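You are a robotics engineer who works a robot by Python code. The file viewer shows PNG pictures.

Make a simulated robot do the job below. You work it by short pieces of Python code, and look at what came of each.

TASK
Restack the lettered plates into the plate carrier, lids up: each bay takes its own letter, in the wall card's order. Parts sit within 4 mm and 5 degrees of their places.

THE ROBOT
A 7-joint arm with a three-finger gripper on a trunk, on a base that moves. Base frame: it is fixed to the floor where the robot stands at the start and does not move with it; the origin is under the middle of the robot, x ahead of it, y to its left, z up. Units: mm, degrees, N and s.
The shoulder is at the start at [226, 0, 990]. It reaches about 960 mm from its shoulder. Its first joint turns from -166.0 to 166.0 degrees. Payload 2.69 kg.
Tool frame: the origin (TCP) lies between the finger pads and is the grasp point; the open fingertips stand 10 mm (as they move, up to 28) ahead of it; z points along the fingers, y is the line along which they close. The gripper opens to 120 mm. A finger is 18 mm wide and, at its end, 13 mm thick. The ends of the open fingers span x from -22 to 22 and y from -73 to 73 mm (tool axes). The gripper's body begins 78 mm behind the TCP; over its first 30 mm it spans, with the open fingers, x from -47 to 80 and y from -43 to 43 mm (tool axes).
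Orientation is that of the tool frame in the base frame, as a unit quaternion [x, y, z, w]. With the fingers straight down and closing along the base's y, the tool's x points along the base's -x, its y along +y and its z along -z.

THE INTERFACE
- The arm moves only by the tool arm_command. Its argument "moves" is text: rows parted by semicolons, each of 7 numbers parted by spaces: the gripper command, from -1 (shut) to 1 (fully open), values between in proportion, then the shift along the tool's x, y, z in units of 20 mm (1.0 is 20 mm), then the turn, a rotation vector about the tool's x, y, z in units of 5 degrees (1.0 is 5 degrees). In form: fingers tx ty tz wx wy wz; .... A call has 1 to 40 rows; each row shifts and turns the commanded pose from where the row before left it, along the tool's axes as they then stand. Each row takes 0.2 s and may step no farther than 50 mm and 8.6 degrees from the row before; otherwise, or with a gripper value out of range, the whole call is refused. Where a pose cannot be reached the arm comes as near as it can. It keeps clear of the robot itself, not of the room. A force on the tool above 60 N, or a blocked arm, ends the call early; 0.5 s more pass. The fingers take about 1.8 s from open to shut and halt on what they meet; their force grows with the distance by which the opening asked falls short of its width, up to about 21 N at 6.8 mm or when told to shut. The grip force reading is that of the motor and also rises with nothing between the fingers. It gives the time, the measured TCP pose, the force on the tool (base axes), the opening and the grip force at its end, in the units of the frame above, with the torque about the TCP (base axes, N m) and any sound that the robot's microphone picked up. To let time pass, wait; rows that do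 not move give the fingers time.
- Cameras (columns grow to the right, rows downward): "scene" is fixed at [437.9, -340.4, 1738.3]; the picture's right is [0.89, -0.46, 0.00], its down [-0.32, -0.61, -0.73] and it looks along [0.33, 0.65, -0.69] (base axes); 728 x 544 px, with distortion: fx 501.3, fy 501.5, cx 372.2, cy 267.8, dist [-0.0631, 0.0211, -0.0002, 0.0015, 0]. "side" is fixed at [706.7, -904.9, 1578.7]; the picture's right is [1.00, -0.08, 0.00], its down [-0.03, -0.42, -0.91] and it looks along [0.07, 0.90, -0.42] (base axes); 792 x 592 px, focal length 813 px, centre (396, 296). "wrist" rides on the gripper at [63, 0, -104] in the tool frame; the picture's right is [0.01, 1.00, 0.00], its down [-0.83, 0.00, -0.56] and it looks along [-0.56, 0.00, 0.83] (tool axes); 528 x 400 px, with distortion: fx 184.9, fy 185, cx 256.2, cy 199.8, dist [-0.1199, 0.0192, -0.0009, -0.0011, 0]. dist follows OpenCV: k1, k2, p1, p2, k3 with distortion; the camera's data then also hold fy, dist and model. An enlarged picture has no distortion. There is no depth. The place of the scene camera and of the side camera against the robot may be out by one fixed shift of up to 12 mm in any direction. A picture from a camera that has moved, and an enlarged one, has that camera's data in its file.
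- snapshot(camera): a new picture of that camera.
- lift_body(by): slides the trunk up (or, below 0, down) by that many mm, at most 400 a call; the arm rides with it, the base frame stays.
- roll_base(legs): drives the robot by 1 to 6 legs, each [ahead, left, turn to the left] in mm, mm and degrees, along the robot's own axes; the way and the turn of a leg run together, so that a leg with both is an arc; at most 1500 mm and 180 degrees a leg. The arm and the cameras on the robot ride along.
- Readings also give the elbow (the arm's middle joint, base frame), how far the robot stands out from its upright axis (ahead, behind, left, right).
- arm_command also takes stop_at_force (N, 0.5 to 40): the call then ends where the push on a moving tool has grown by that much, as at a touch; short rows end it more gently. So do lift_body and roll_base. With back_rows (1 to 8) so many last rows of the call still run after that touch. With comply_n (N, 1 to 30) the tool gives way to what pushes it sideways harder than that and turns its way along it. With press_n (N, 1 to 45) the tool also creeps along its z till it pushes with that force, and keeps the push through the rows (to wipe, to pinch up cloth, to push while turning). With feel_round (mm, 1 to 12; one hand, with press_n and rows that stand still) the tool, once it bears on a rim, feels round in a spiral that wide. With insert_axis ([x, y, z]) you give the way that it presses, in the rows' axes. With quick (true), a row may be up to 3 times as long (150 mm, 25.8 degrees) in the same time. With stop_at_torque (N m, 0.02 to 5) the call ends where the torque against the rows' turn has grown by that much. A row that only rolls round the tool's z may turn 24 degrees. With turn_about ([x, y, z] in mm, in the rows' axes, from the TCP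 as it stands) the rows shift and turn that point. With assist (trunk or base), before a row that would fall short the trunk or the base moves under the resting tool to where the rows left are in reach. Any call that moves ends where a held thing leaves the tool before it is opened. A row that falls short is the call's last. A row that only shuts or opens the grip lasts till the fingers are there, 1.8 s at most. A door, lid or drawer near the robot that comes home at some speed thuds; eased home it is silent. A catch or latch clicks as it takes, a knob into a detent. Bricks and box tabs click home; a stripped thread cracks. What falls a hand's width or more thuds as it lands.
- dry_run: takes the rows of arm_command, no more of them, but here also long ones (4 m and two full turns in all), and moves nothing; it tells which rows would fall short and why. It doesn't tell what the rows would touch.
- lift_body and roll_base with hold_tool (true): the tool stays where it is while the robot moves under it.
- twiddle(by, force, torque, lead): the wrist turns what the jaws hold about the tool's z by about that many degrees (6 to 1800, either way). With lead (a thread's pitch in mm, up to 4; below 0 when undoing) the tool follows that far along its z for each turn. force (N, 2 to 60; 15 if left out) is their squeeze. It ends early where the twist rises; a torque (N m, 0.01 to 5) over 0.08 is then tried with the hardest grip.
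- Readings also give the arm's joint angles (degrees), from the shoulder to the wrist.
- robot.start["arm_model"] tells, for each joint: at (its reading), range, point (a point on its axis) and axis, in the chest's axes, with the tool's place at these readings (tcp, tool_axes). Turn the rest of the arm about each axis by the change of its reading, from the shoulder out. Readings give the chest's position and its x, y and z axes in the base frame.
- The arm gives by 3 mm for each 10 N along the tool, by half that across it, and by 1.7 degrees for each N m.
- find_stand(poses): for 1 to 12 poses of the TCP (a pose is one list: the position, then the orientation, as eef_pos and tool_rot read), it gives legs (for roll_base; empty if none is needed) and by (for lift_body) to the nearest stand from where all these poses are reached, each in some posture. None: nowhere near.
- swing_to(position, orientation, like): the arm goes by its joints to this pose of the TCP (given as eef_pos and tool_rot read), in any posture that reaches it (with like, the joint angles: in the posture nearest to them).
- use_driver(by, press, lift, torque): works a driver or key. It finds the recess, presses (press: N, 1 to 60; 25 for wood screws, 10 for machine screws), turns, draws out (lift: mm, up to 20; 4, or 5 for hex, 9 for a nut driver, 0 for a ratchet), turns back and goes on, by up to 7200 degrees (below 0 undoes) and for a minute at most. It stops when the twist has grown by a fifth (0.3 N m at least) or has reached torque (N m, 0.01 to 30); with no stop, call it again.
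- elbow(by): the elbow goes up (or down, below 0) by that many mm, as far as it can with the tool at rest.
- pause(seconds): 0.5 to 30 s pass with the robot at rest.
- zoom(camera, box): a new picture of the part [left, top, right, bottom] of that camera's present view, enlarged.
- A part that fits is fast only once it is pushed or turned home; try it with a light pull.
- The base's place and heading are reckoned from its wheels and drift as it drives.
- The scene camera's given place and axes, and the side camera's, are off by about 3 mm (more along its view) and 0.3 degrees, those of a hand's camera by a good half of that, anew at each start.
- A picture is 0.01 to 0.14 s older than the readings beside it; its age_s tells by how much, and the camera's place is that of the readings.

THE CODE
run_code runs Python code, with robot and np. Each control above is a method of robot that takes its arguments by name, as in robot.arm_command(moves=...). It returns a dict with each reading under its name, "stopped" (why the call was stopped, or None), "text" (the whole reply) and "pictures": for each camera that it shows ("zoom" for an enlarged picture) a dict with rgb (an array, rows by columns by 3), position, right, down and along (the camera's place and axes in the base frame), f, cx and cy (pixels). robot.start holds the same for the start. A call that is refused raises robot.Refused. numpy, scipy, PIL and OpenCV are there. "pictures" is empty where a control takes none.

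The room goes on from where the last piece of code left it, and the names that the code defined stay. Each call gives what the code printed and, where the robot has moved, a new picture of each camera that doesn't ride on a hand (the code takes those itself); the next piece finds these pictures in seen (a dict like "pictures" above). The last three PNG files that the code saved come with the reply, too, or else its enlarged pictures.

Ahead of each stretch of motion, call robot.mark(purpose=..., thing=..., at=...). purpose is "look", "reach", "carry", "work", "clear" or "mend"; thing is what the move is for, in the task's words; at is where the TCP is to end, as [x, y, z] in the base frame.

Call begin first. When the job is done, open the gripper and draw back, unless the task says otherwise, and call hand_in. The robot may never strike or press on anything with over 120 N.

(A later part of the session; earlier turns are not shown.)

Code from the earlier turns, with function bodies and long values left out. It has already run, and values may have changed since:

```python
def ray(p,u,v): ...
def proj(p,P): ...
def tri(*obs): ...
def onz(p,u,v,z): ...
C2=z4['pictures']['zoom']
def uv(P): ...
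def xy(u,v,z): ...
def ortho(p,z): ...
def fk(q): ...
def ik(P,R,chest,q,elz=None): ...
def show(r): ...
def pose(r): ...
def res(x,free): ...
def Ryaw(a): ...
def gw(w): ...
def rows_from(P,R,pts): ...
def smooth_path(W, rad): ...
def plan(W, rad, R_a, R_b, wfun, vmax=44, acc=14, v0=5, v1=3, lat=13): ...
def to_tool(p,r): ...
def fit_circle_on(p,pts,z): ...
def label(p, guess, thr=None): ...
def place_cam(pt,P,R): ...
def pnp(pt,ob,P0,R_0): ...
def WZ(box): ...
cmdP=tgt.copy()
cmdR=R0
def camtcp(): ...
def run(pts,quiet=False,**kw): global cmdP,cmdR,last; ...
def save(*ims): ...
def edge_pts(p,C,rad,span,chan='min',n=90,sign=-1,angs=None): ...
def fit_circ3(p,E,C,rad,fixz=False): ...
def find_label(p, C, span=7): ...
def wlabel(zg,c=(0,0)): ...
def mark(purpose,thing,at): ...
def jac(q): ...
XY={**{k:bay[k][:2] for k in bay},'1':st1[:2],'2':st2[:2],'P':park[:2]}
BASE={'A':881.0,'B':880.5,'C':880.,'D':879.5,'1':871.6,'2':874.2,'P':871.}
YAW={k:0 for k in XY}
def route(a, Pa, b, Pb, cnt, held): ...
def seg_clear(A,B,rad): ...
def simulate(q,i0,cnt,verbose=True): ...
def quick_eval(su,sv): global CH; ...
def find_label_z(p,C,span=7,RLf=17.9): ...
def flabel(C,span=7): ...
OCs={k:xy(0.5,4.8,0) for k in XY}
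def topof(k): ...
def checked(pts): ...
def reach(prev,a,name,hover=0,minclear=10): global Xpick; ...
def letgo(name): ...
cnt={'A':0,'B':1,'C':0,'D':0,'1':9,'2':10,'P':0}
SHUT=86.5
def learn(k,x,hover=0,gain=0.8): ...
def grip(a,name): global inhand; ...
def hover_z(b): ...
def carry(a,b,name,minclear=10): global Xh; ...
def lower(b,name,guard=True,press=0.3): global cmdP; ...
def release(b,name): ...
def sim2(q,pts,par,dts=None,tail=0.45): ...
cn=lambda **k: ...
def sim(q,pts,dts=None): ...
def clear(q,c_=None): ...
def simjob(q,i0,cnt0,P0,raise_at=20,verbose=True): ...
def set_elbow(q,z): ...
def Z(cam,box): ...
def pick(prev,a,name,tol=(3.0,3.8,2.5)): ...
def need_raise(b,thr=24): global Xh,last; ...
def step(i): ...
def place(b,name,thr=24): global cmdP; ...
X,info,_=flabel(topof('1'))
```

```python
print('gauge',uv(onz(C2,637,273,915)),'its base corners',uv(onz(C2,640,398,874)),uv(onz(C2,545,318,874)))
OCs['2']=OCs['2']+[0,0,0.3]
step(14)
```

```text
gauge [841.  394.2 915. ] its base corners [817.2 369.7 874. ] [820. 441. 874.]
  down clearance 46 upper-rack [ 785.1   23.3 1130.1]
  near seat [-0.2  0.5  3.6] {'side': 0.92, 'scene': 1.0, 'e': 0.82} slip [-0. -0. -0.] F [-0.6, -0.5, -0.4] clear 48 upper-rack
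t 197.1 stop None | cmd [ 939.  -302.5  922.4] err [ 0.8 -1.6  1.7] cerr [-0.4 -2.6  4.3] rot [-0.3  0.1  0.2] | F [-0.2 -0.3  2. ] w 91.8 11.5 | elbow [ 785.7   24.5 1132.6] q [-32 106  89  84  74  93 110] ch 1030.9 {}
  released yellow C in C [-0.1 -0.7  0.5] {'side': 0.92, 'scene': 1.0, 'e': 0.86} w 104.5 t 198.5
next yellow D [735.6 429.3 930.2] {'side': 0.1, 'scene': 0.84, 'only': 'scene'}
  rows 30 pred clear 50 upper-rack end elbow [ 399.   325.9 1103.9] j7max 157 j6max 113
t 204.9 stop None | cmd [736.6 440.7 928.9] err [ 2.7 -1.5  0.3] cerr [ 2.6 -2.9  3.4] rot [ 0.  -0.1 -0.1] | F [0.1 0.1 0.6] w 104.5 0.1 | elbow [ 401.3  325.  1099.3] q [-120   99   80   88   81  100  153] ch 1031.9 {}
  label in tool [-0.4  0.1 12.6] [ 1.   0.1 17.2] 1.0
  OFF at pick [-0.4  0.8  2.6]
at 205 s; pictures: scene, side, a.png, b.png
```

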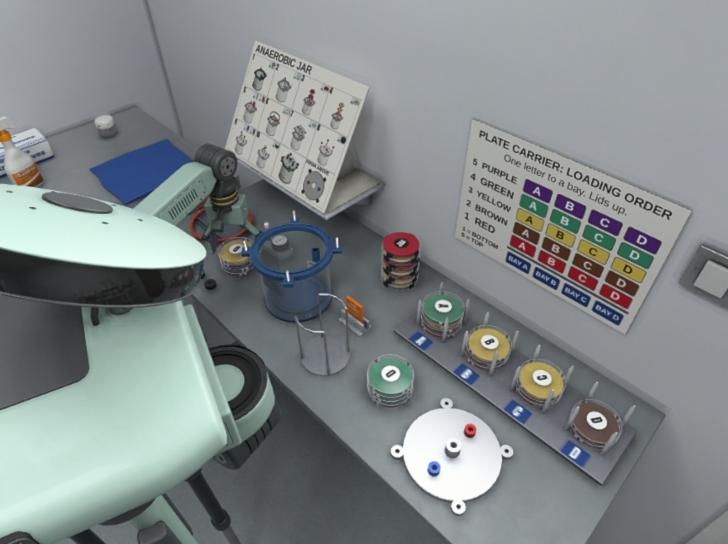

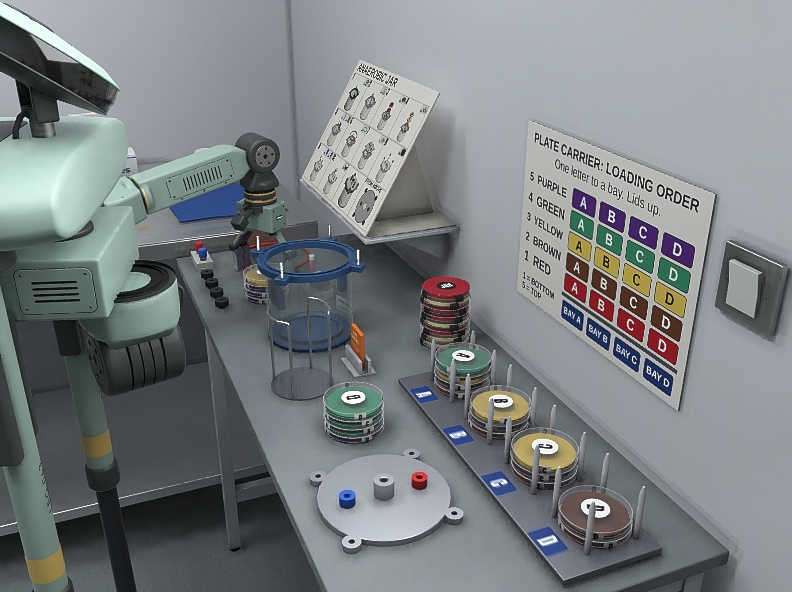

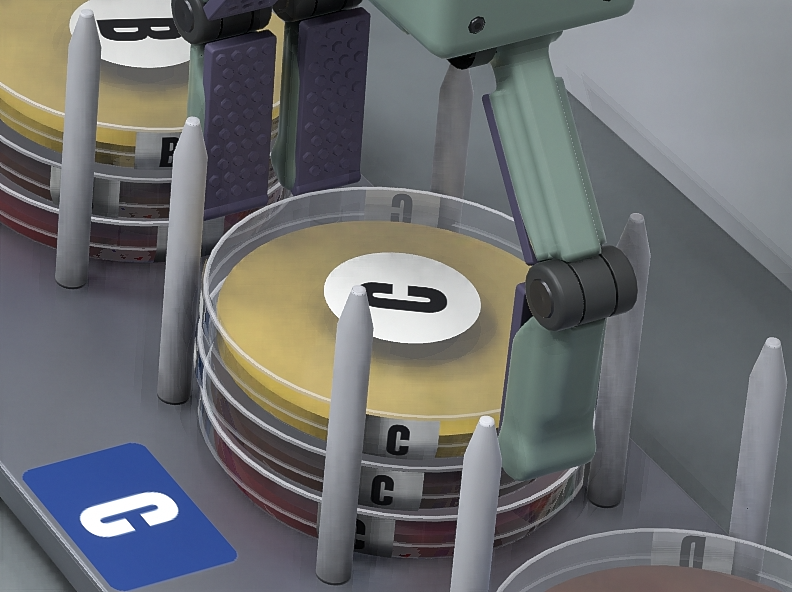

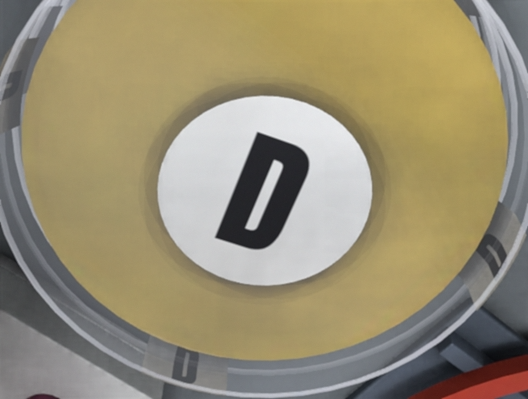

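```python
def grip(a,name,e=None):
    global inhand
    pts=[(cmdP,cmdR,SHUT)]
    if e is not None and (np.abs(e)>[2.2,2.5,1.8]).any():
        G=cmdP+cmdR.apply(e*0.8);pts=[(G,cmdR,101),(G,cmdR,98),(G,cmdR,SHUT)]
    r=run(pts,quiet=True)
    (x,xf,ql),p=wlabel(10);inhand=x.copy();print('  grip',r['gripper_width'],r['finger_force'],'inhand',x,ql)
    assert 88<r['gripper_width']<94 and r['finger_force']>6 and 7.3<x[2]<13
    cnt[a]-=1
def pick(prev,a,name):
    x,ps,p=reach(prev,a,name,minclear=18);learn(a,x,gain=0.4)
    e=x-np.array([0,-0.7,10])
    if (np.abs(e)>[4.5,4.5,4]).any():
        print('  OFF at pick',e);return False,p
    grip(a,name,e);return True,p
OCs['2']=OCs['2']+[0,0,0.5]
grip('2','yellow D',np.array([-0.4,0.8,2.6]))
ps=carry('2','D','yellow D',minclear=18);save(*ps)
```

```text
grip 91.7 11.4 inhand [-0.6 -0.7 11.2] 1.0
  rows 30 pred clear 89 upper-rack end elbow [ 770.  -112.  1153.2] j7max 157 j6max 112
t 212.7 stop None | cmd [ 937.1 -425.5  986.3] err [ 1.5 -2.  -0.1] cerr [ 0.9 -2.1  2.1] rot [ 0.  -0.2  0.2] | F [-0.2 -0.9 -0.1] w 91.7 12.4 | elbow [ 769.8 -118.  1145.9] q [ -8 109  89  57  75 100 112] ch 1030.9 {}
  inhand [-0.6 -0.7 11.1] 1.0 width 91.7
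  over D [ 0.8 -0.6 -1. ] {'side': 1.0, 'scene': 1.0, 'e': 0.95}
at 213 s; pictures: scene, side, a.png, b.png
```

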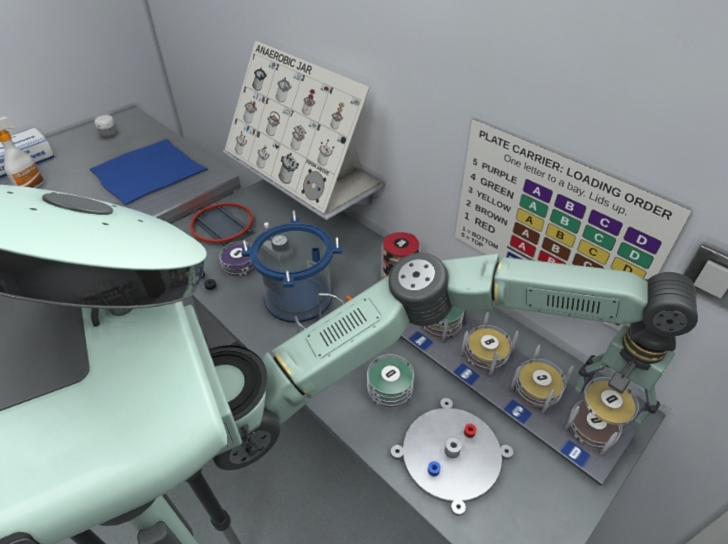

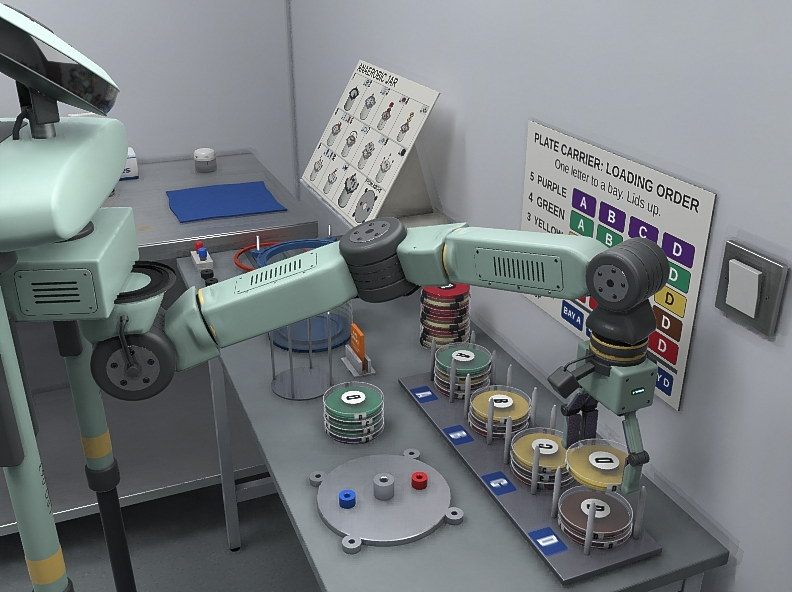

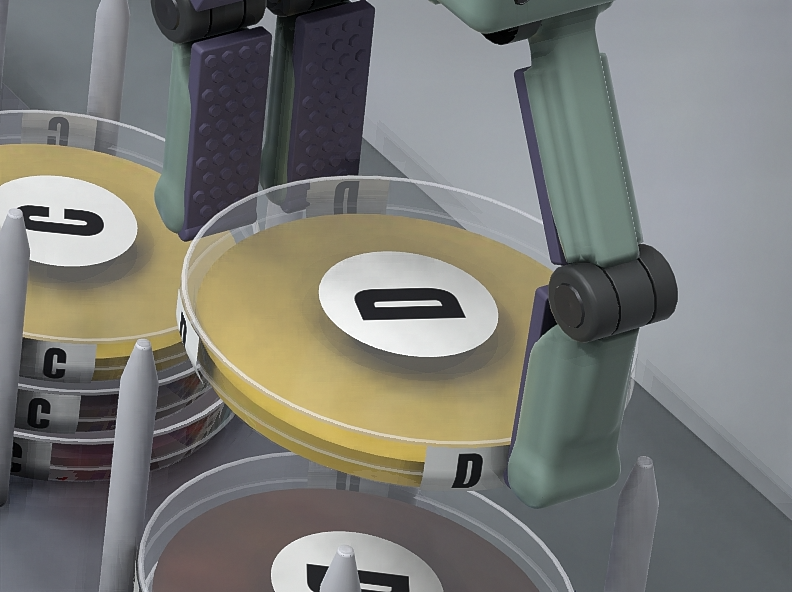

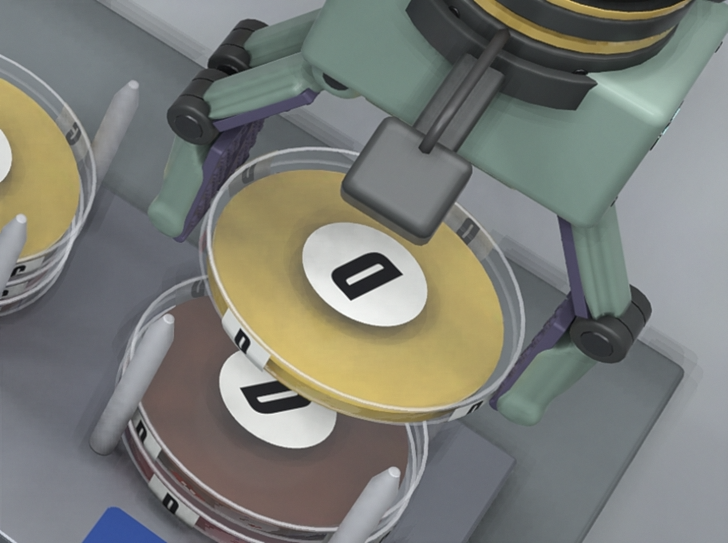

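```python
step(15)
```

```text
down clearance 81 upper-rack [ 783.4 -100.7 1119.3]
  near seat [-0.9  0.6  4.5] {'side': 0.96, 'scene': 0.81, 'e': 0.86} slip [-0. -0. -0.] F [-0.1, -1.1, -0.1] clear 82 upper-rack
t 215.2 stop None | cmd [ 936.9 -424.6  925.2] err [ 0.1 -1.8  0.5] cerr [ 0.4 -1.4  3.5] rot [ 0.1 -0.2  0.2] | F [ 1.4 -0.8 -0.4] w 91.7 12.2 | elbow [ 786.7 -100.2 1121.9] q [-11 104  91  63  77  95 110] ch 1030.9 {}
  released yellow D in D [-0.7  1.3  0.4] {'side': 0.93, 'scene': 0.81, 'e': 0.85} w 104.1 t 216.1
next green D [737.3 -89.2 927.7] {'side': 1.0, 'scene': 1.0, 'e': 0.42}
  rows 18 pred clear 49 elbow-stud end elbow [ 639.5  261.3 1124.9] j7max 112 j6max 101
t 220.2 stop None | cmd [737.4 -85.  926.3] err [ 2.4 -1.3 -0.4] cerr [ 1.  -1.9  0.2] rot [-0.2 -0.1 -0.1] | F [-0.4  0.6  0. ] w 104.1 0.1 | elbow [ 634.4  261.9 1137.4] q [-79 105  71 137  66  91  72] ch 1031.2 {}
  label in tool [0.5 0.1 8. ] [-0.7  0.1 17.9] 0.99
  grip 91.2 12.4 inhand [-0.8 -0.7  9.9] 0.99
  rows 15 pred clear 66 fore-stud end elbow [ 773.5 -111.3 1144.1] j7max 112 j6max 101
t 224.7 stop None | cmd [ 936.3 -424.9  985.8] err [ 2.4 -1.8  1.8] cerr [ 1.7 -0.3  3.4] rot [-0.  -0.1  0.4] | F [ 0.1  1.6 -0.7] w 91.2 12.1 | elbow [ 773.4 -113.6 1146.6] q [ -9 108  89  57  75 101 112] ch 1030.6 {}
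  inhand [-0.7 -0.7  9.9] 1.0 width 91.2
  over D [0.4 1.1 1. ] {'side': 1.0, 'scene': 1.0, 'e': 0.94}
at 225 s; pictures: scene, side, a.png, b.png, c.png
```

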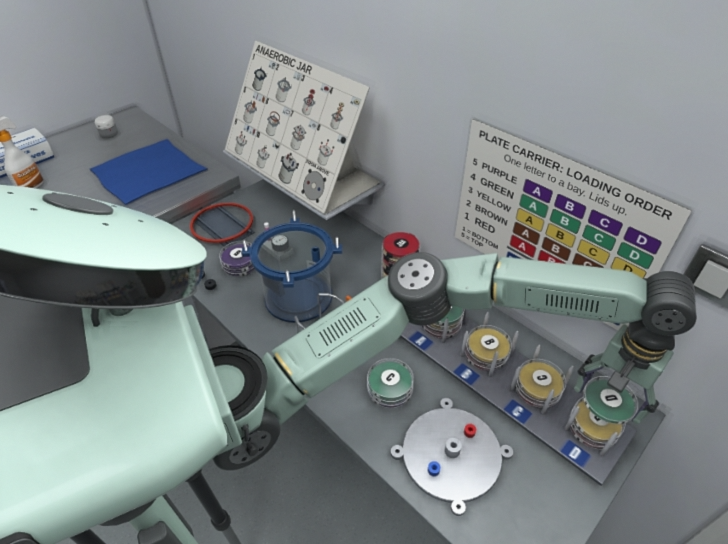

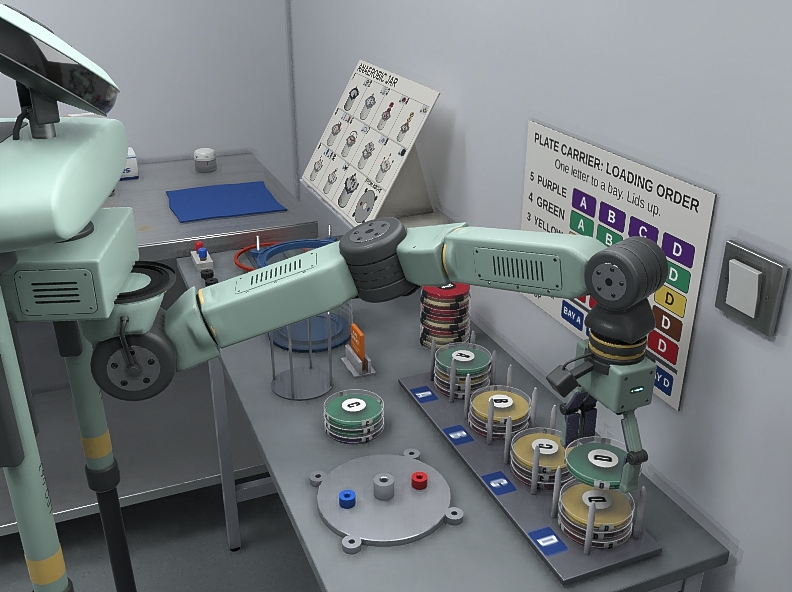

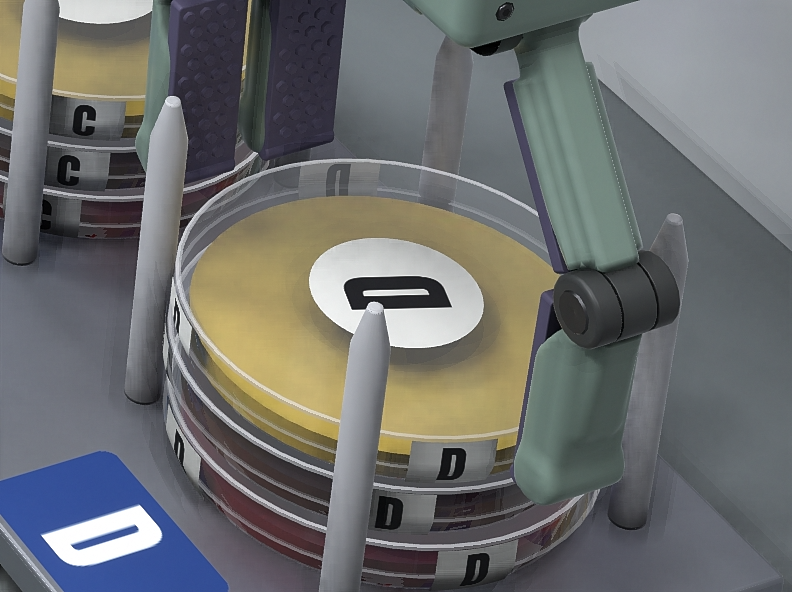

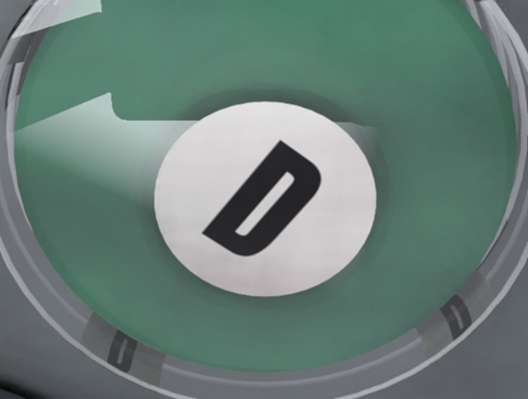

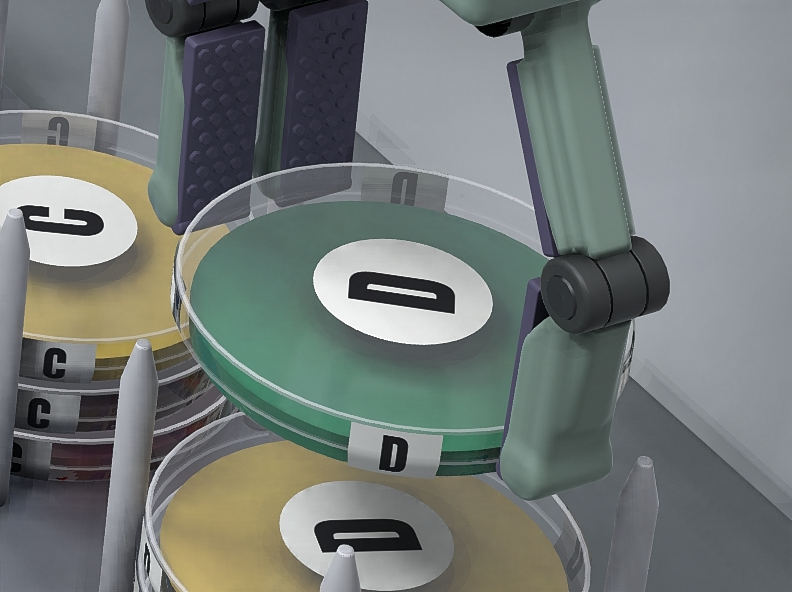

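```python
step(16)
```

```text
down clearance 83 upper-rack [ 782.2 -101.4 1123.3]
  near seat [-1.  -1.1  3.2] {'side': 1.0, 'scene': 0.82, 'e': 0.9} slip [ 0. -0. -0.] F [0.1, 0.1, 0.0] clear 85 upper-rack
t 227.0 stop None | cmd [ 936.5 -424.7  937.9] err [ 2.7 -1.5  1.5] cerr [ 2.4 -1.4  3.7] rot [-0.1 -0.2  0.5] | F [-1.3 -0.5  0.3] w 91.2 12.1 | elbow [ 781.5 -104.7 1124.1] q [-11 105  90  62  77  97 110] ch 1030.6 {}
  released green D in D [ 0.4 -0.3  0.6] {'side': 1.0, 'scene': 0.82, 'e': 0.88} w 103.7 t 228.3
next green C [737.8 -88.5 913.5] {'side': 1.0, 'scene': 1.0, 'e': 0.41}
  rows 18 pred clear 40 elbow-stud end elbow [ 640.8  263.1 1116.6] j7max 111 j6max 101
t 232.3 stop None | cmd [737.5 -84.1 913. ] err [ 0.5 -1.7 -0.9] cerr [ 1.  -2.1  1.6] rot [-0.2 -0.2  0.2] | F [-0.3  0.1 -0.5] w 103.7 0.0 | elbow [ 637.   263.1 1129.4] q [-79 103  72 138  68  91  71] ch 1032.1 {}
  label in tool [-0.8 -1.3  9.7] [-1.  -1.3 17.6] 0.99
  grip 91.7 11.5 inhand [-0.7 -0.6 10. ] 0.99
  rows 14 pred clear 52 fore-stud end elbow [ 781.5   15.5 1145. ] j7max 111 j6max 101
t 236.7 stop None | cmd [ 938.3 -301.9  983.8] err [ 1.3 -0.5  1.1] cerr [ 2.3 -0.8  2.4] rot [ 0.2 -0.2  0.3] | F [-0.   0.6  0. ] w 91.7 12.1 | elbow [ 782.1   16.1 1143.4] q [-30 108  82  79  74 100 111] ch 1032.1 {}
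  inhand [-0.7 -0.6 10. ] 1.0 width 91.7
  over C [ 1.7  0.5 -0.9] {'side': 1.0, 'scene': 1.0, 'e': 0.94}
at 237 s; pictures: scene, side, a.png, b.png, c.png
```

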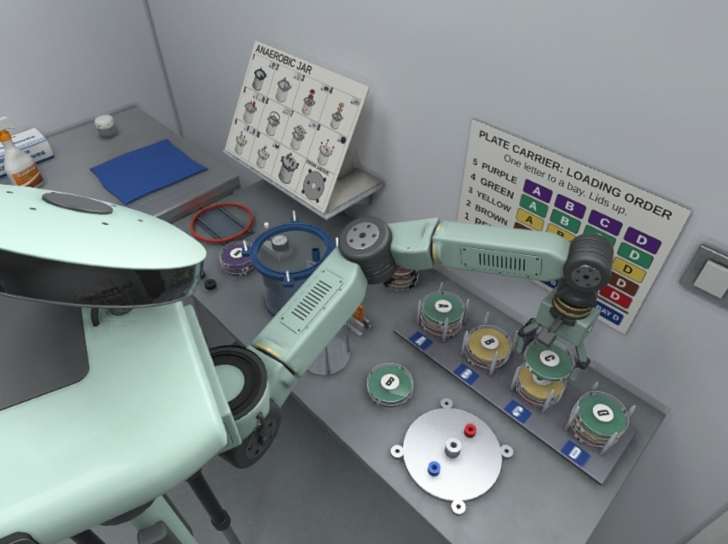

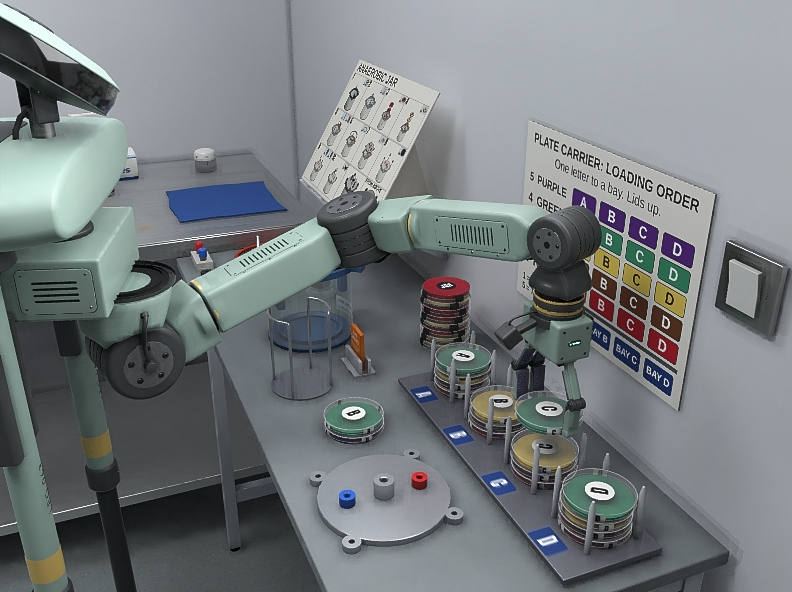

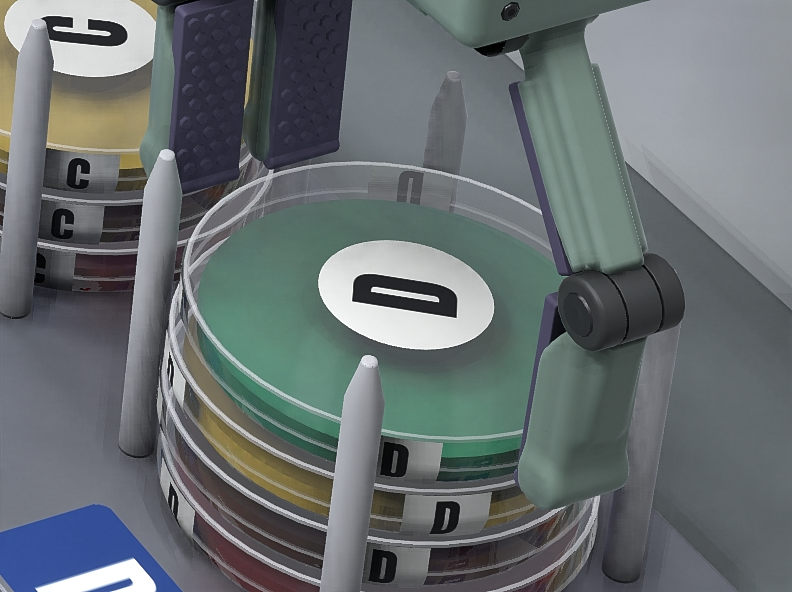

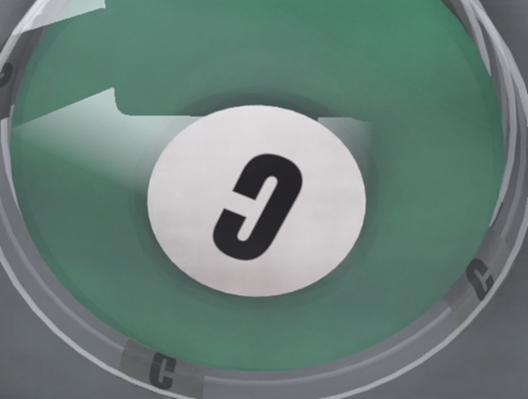

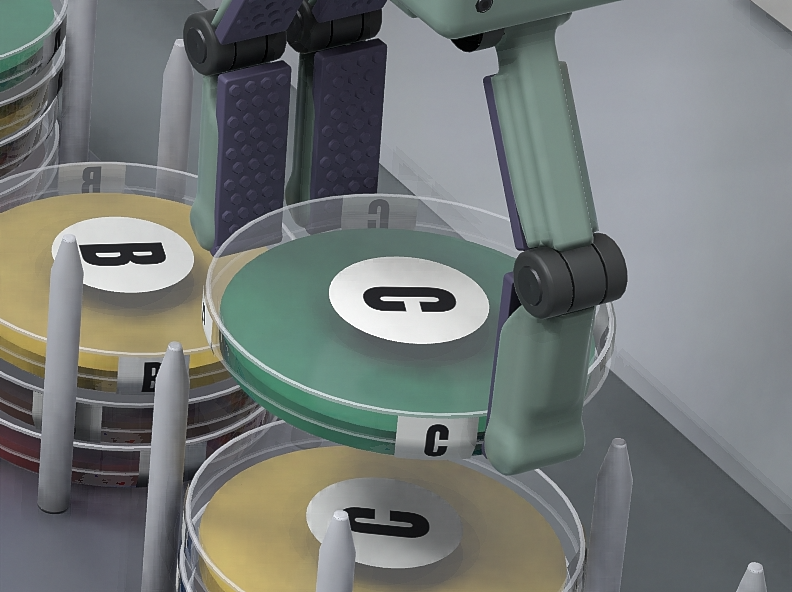

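```python
step(17)
```

```text
down clearance 42 upper-rack [ 787.2   22.9 1122.8]
  near seat [-1.1 -0.2  2.8] {'side': 1.0, 'scene': 1.0, 'e': 0.87} slip [ 0. -0. -0.] F [-0.1, -0.8, -0.1] clear 43 upper-rack
t 238.7 stop None | cmd [ 937.4 -302.5  938.8] err [ 0.5 -0.2  0.6] cerr [ 0.3 -0.7  4.5] rot [ 0.1 -0.1  0.4] | F [-0.3  0.2 -0.9] w 91.7 11.4 | elbow [ 787.6   22.5 1123.9] q [-31 105  85  83  76  97 109] ch 1032.1 {}
  released green C in C [-0.9 -0.4  0.7] {'side': 1.0, 'scene': 1.0, 'e': 0.88} w 104.3 t 239.7
next green B [737.1 -88.5 899.4] {'side': 1.0, 'scene': 1.0, 'e': 0.39}
  rows 16 pred clear 35 fore-stud end elbow [ 640.4  263.9 1114.6] j7max 110 j6max 101
t 243.3 stop None | cmd [737.3 -84.1 898.9] err [2.5 0.3 1.4] cerr [1.6 0.8 3.4] rot [-0.3 -0.2  0. ] | F [-0.5 -0.2  0.4] w 104.3 0.1 | elbow [ 639.7  264.6 1119.5] q [-79 103  74 139  70  90  71] ch 1032.2 {}
  label in tool [ 1.8 -1.9 11.3] [ 2.5 -1.9 17.4] 0.99
  grip 91.2 12.1 inhand [ 1.7 -0.6 11.6] 0.99
  rows 12 pred clear 40 elbow-stud end elbow [ 754.4  120.5 1136. ] j7max 117 j6max 103
t 247.2 stop None | cmd [ 941.9 -177.3  984.4] err [0.2 0.8 1.1] cerr [-0.   0.2  3.8] rot [-0.1  0.   0. ] | F [-0.1  0.3 -0.2] w 91.2 12.0 | elbow [ 754.2  122.5 1133.9] q [-48 105  77  91  74 102 116] ch 1032.8 {}
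  inhand [ 1.7 -0.6 11.6] 1.0 width 91.2
  over B [ 0.5  1.6 -0.8] {'side': 1.0, 'scene': 1.0, 'e': 0.96}
at 247 s; pictures: scene, side, a.png, b.png, c.png
```

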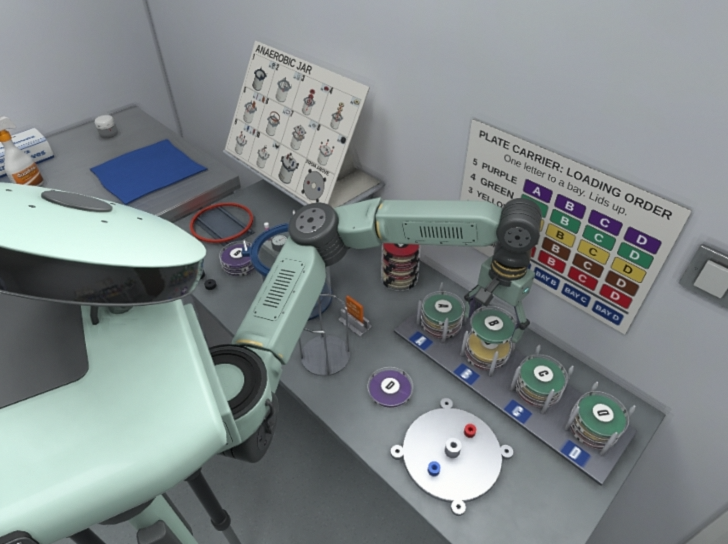

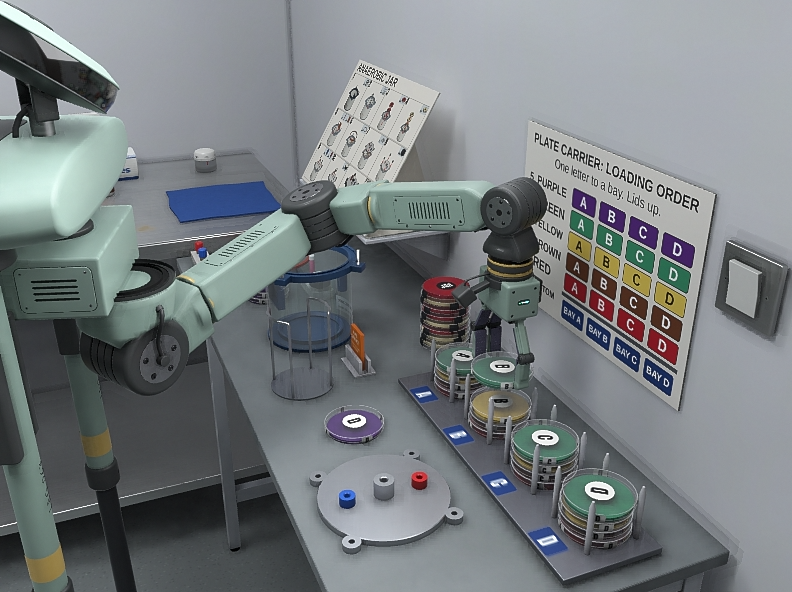

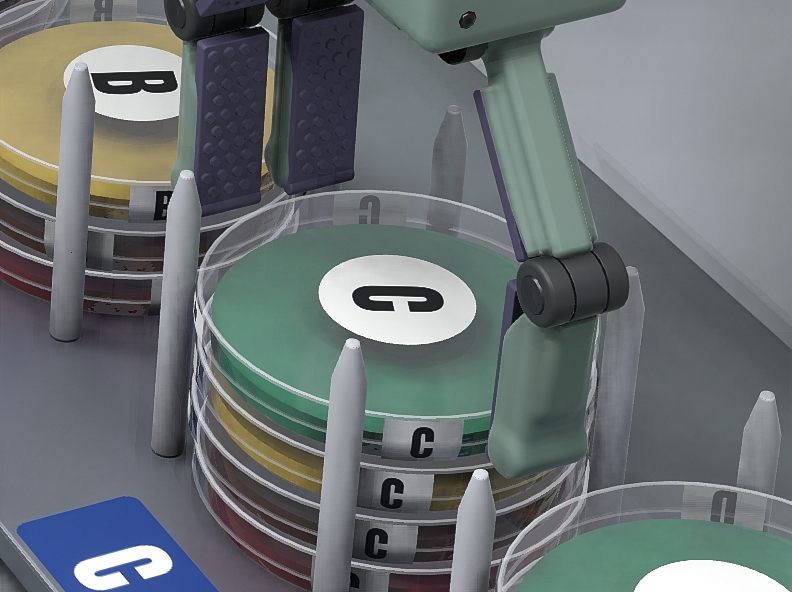

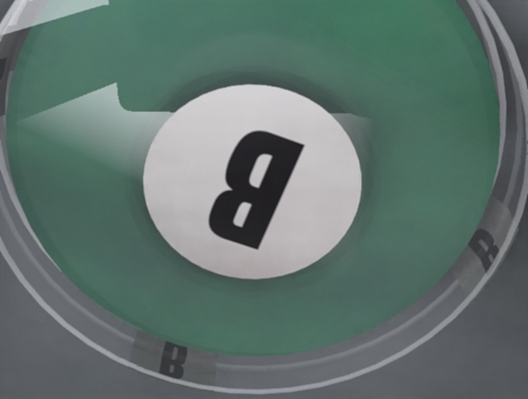

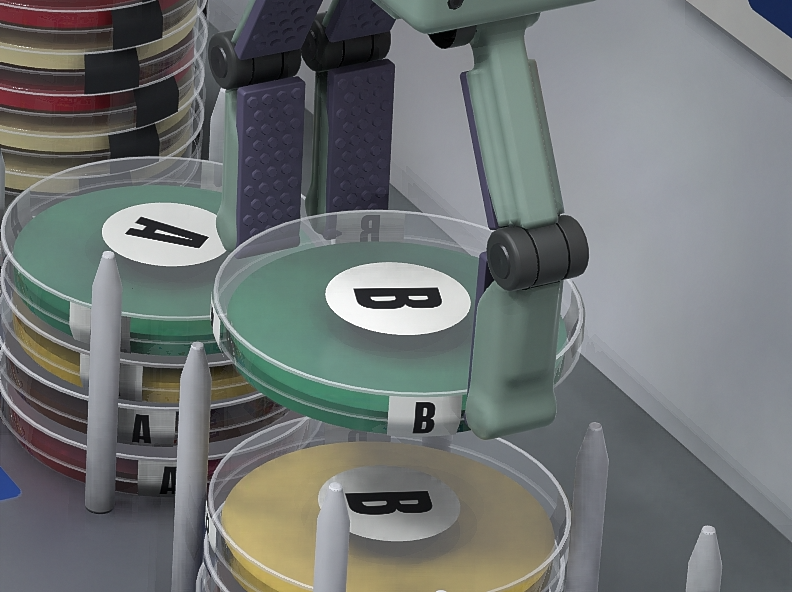

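```python
for k in 'ABCD':BASE[k]+=0.5
OCs['1']=OCs['1']+[0,0,0.7]
step(18)
```

```text
down clearance 31 upper-rack [ 758.1  127.8 1111.7]
  near seat [ 1.5 -0.8  3.4] {'side': 1.0, 'scene': 1.0, 'e': 0.94} slip [ 0. -0. -0.] F [-0.8, 0.5, -0.4] clear 31 upper-rack
t 249.4 stop None | cmd [ 940.5 -178.1  939.8] err [ 2.6 -2.9  0.6] cerr [ 0.7 -1.6  2.5] rot [-0.2  0.   0.1] | F [-1.3  0.9  2.5] w 91.2 12.6 | elbow [ 760.3  127.6 1115.4] q [-49 102  80  94  77  99 115] ch 1032.9 {}
  released green B in B [ 0.7 -0.7  0.2] {'side': 1.0, 'scene': 1.0, 'e': 0.89} w 103.7 t 250.4
next purple D [737.7 -89.  885.2] {'side': 1.0, 'scene': 1.0, 'e': 0.4}
  rows 15 pred clear 28 fore-stud end elbow [ 642.7  263.5 1110.4] j7max 116 j6max 103
t 253.8 stop None | cmd [737.5 -85.4 884.9] err [-1.7 -2.2  1.5] cerr [-1.7 -3.6  4.1] rot [ 0.1 -0.1  0.2] | F [ 0.2 -0.6 -0.6] w 103.7 0.1 | elbow [ 644.5  262.1 1118.9] q [-78 102  77 140  72  89  70] ch 1030.2 {}
  label in tool [-2.5 -1.1 11.1] [-1.9 -1.  17.4] 1.0
  grip 91.5 12.5 inhand [ 1.  -0.7  9.9] 0.99
  rows 17 pred clear 37 fore-stud end elbow [ 773.4 -113.1 1142.7] j7max 112 j6max 102
t 259.0 stop None | cmd [ 937.8 -425.9  985.1] err [ 0.8 -3.5  0.4] cerr [ 0.2 -3.3  1.5] rot [-0.2 -0.1  0.4] | F [-0.9 -0.2 -0.5] w 91.5 11.8 | elbow [ 771.8 -116.2 1145.9] q [ -8 109  89  57  75 100 112] ch 1028.5 {}
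  inhand [ 1.  -0.7 10. ] 1.0 width 91.5
  over D [-1.3 -1.8 -1. ] {'side': 1.0, 'scene': 1.0, 'e': 0.93}
at 259 s; pictures: scene, side, a.png, b.png, c.png
```

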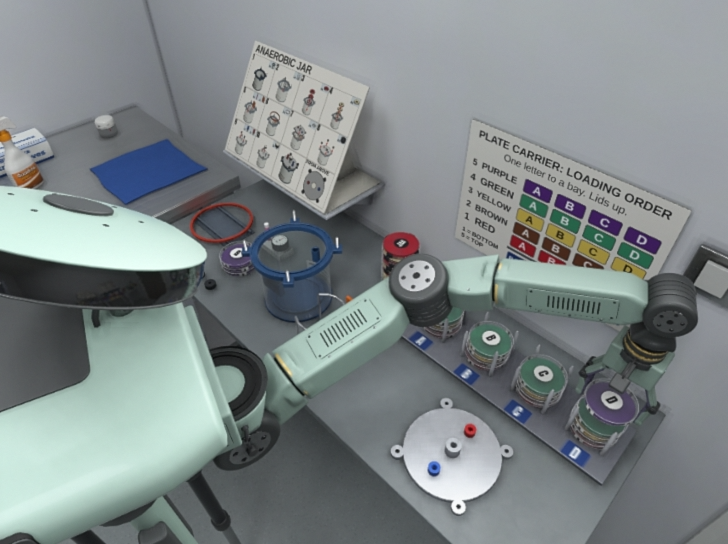

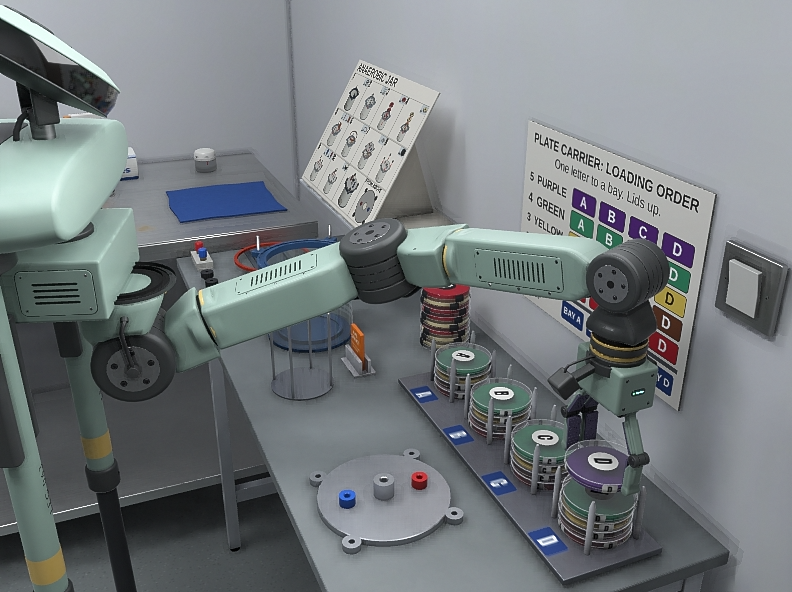

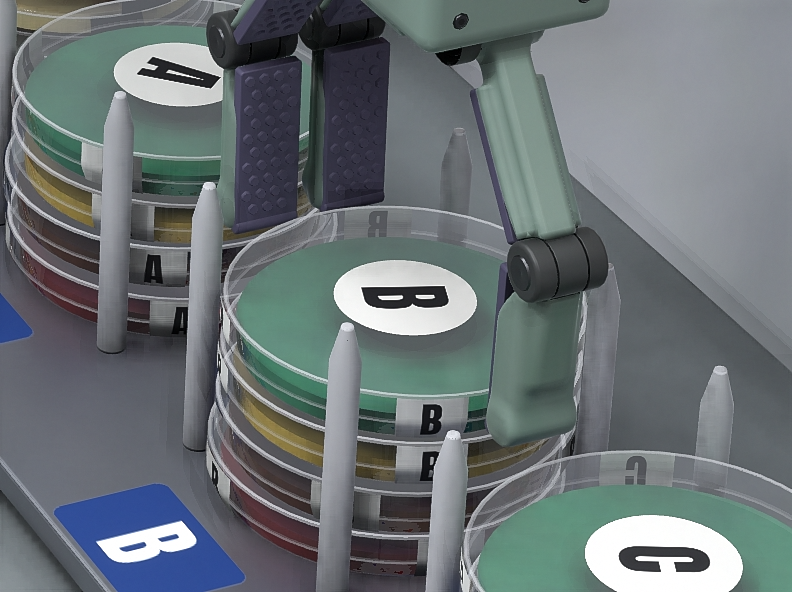

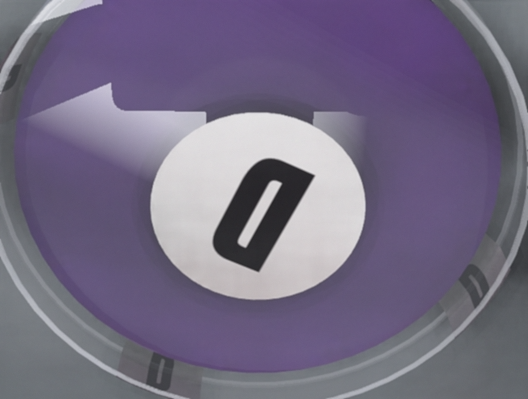

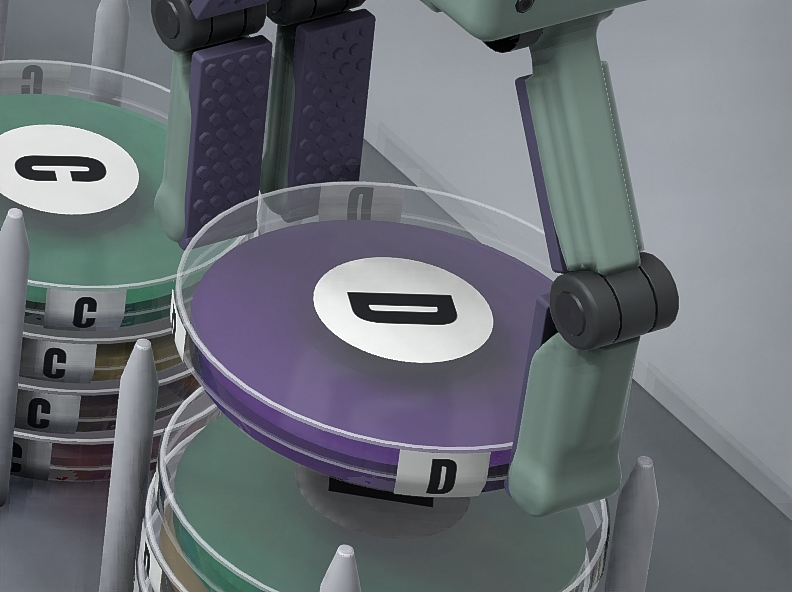

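```python
step(19)
```

```text
down clearance 89 upper-rack [ 778.7 -106.  1131.7]
  near seat [0.1 0.3 4.7] {'side': 1.0, 'scene': 1.0, 'e': 0.92} slip [ 0. -0.  0.] F [-0.5, 0.3, -0.5] clear 91 upper-rack
t 261.2 stop None | cmd [ 939.1 -424.4  952.2] err [ 0.5 -1.8  0.7] cerr [-0.3 -3.4  3.7] rot [-0.1 -0.1 -0.2] | F [-0.5 -1.1  2.1] w 91.5 11.9 | elbow [ 781.5 -109.2 1131.9] q [-10 106  90  60  76  98 111] ch 1028.5 {}
  released purple D in D [-0.6  0.5  0.2] {'side': 1.0, 'scene': 0.93, 'e': 0.92} w 103.7 t 262.4
next purple B [735.9 429.7 916.2] {'side': 0.14, 'scene': 0.71, 'only': 'scene'}
  rows 32 pred clear 75 upper-rack end elbow [ 397.7  327.2 1096.5] j7max 157 j6max 113
t 269.3 stop None | cmd [736.8 441.6 913.9] err [ 2.9 -2.2 -1.2] cerr [ 3.  -2.4  1. ] rot [-0.1 -0.  -0.1] | F [ 0.4 -0.9  0.2] w 103.7 0.0 | elbow [ 397.8  329.2 1085.8] q [-120   98   81   88   82   99  153] ch 1031.0 {}
  label in tool [-0.3  0.3  9.3] [-0.8  0.3 17.7] 1.0
  grip 91.3 12.8 inhand [-0.4 -0.7  9.3] 1.0
  rows 25 pred clear 66 upper-rack end elbow [ 742.   120.4 1167.6] j7max 157 j6max 112
t 275.8 stop None | cmd [ 939.4 -178.5  982.8] err [ 1.9 -1.9 -0.1] cerr [ 1.3 -2.5  1.9] rot [-0.3 -0.4  0. ] | F [-1.  -0.2 -0.9] w 91.3 12.1 | elbow [ 749.6  122.8 1149.2] q [-49 108  80  91  71  99 117] ch 1029.9 {}
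  inhand [-0.4 -0.7  9.3] 1.0 width 91.3
  over B [ 2.  -2.4 -1.8] {'side': 0.91, 'scene': 1.0, 'e': 0.94}
at 276 s; pictures: scene, side, a.png, b.png, c.png
```

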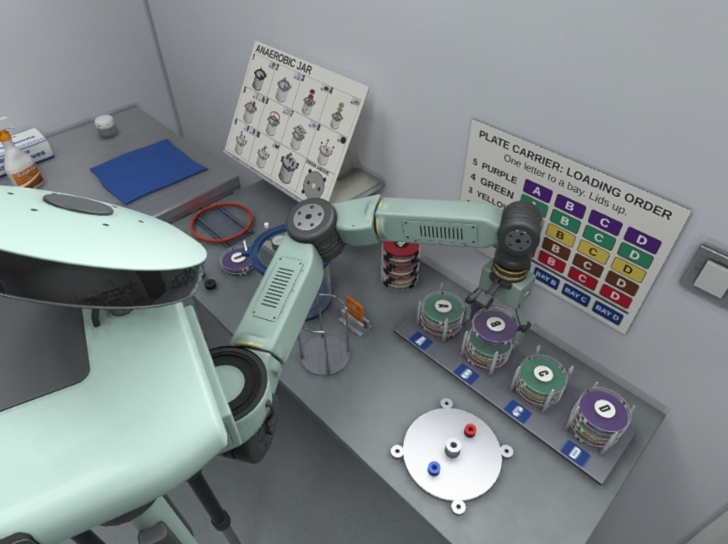

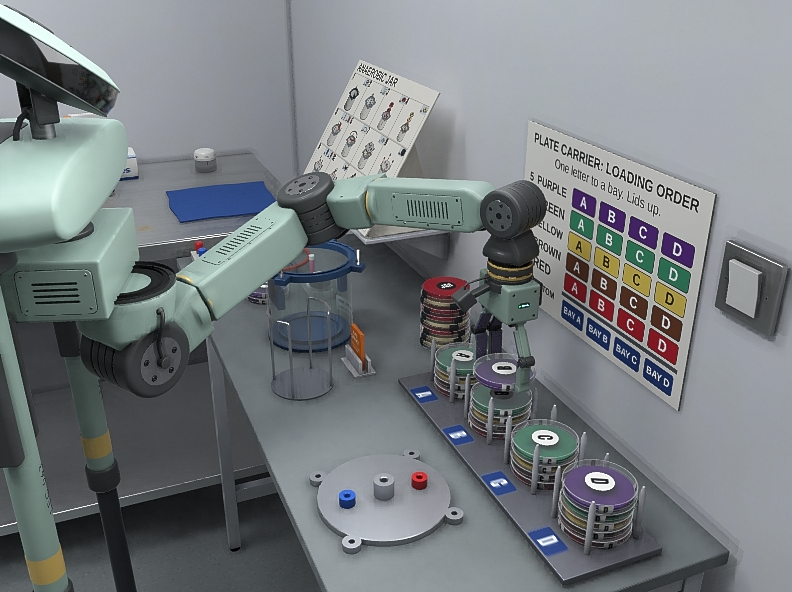

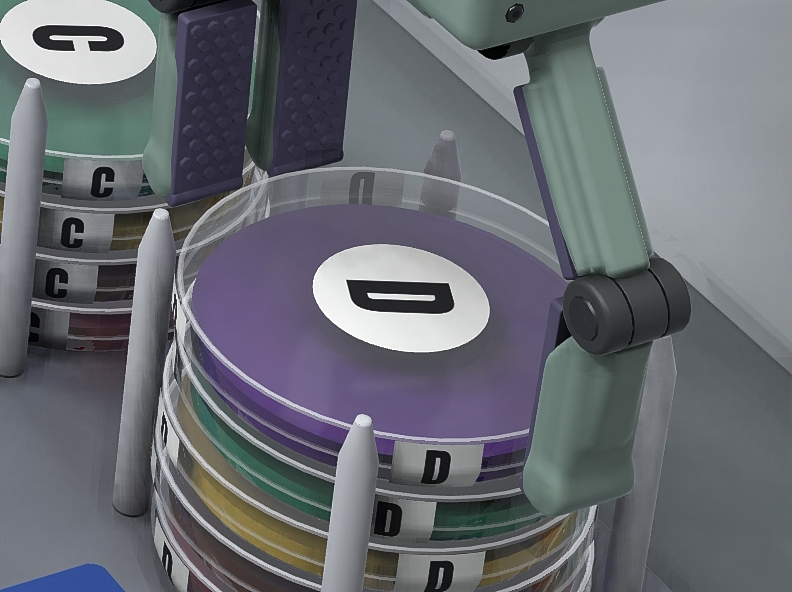

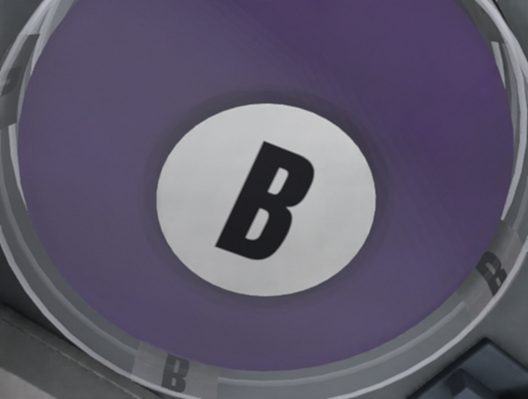

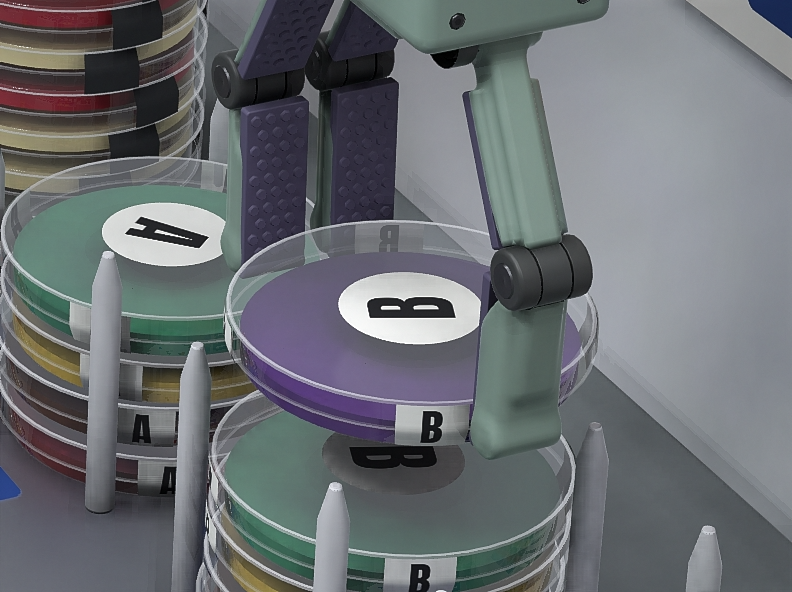

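```python
gz=Z('scene',[185,195,285,300]);print('stand corner',uv(onz(C2,487,225,876)))
if step(20):save(gz,Z('side',[400,290,680,580]))
```

```text
stand corner [839.1 510.1 876. ]
  down clearance 44 elbow-stud [ 751.5  126.2 1136.4]
  near seat [-1.4  1.8  4.9] {'side': 0.91, 'scene': 1.0, 'e': 0.92} slip [-0.  0. -0.] F [-0.1, 0.2, 0.3] clear 44 elbow-stud
t 277.7 stop None | cmd [ 938.8 -177.8  951.6] err [ 1.2 -1.3  1.6] cerr [ 0.8 -1.7  3.8] rot [-0.3 -0.2  0.2] | F [-1.2 -0.5  1.9] w 91.3 11.8 | elbow [ 752.   126.2 1137. ] q [-50 106  82  94  73  96 116] ch 1029.9 {}
  released purple B in B [0.7 0.  0.2] {'side': 1.0, 'scene': 1.0, 'e': 0.91} w 103.4 t 278.7
next purple A [735.  429.5 902.2] {'side': 0.13, 'scene': 0.81, 'only': 'scene'}
  rows 27 pred clear 48 elbow-stud end elbow [ 395.5  328.2 1089.6] j7max 157 j6max 113
t 284.5 stop None | cmd [735.8 441.8 900.2] err [ 2.1  0.4 -1.3] cerr [ 1.3 -0.8  1.9] rot [-0.3 -0.3  0. ] | F [ 0.3 -0.1  0.1] w 103.4 0.0 | elbow [ 398.7  330.1 1068.4] q [-120   95   80   89   85  100  153] ch 1028.8 {}
  label in tool [ 0.8 -2.  10.3] [ 1.  -2.  17.6] 1.0
  grip 91.4 11.9 inhand [-0.1 -0.6 10.4] 1.0
  rows 23 pred clear 64 elbow-stud end elbow [ 688.8  201.5 1163.5] j7max 157 j6max 112
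t 290.8 stop None | cmd [940.1 -52.8 982.4] err [ 1.  -2.1 -1.1] cerr [ 1.1 -1.7  1.6] rot [-0.2 -0.1 -0.1] | F [ 1.5  0.5 -0.6] w 91.4 11.8 | elbow [ 692.3  201.4 1151.6] q [-66 108  79  96  70  98 129] ch 1031.9 {}
  inhand [-0.1 -0.7 10.4] 1.0 width 91.4
  over A [ 1.2  0.4 -3.4] {'side': 0.82, 'scene': 1.0, 'e': 0.96}
at 291 s; pictures: scene, side, c.png, a.png, b.png
```

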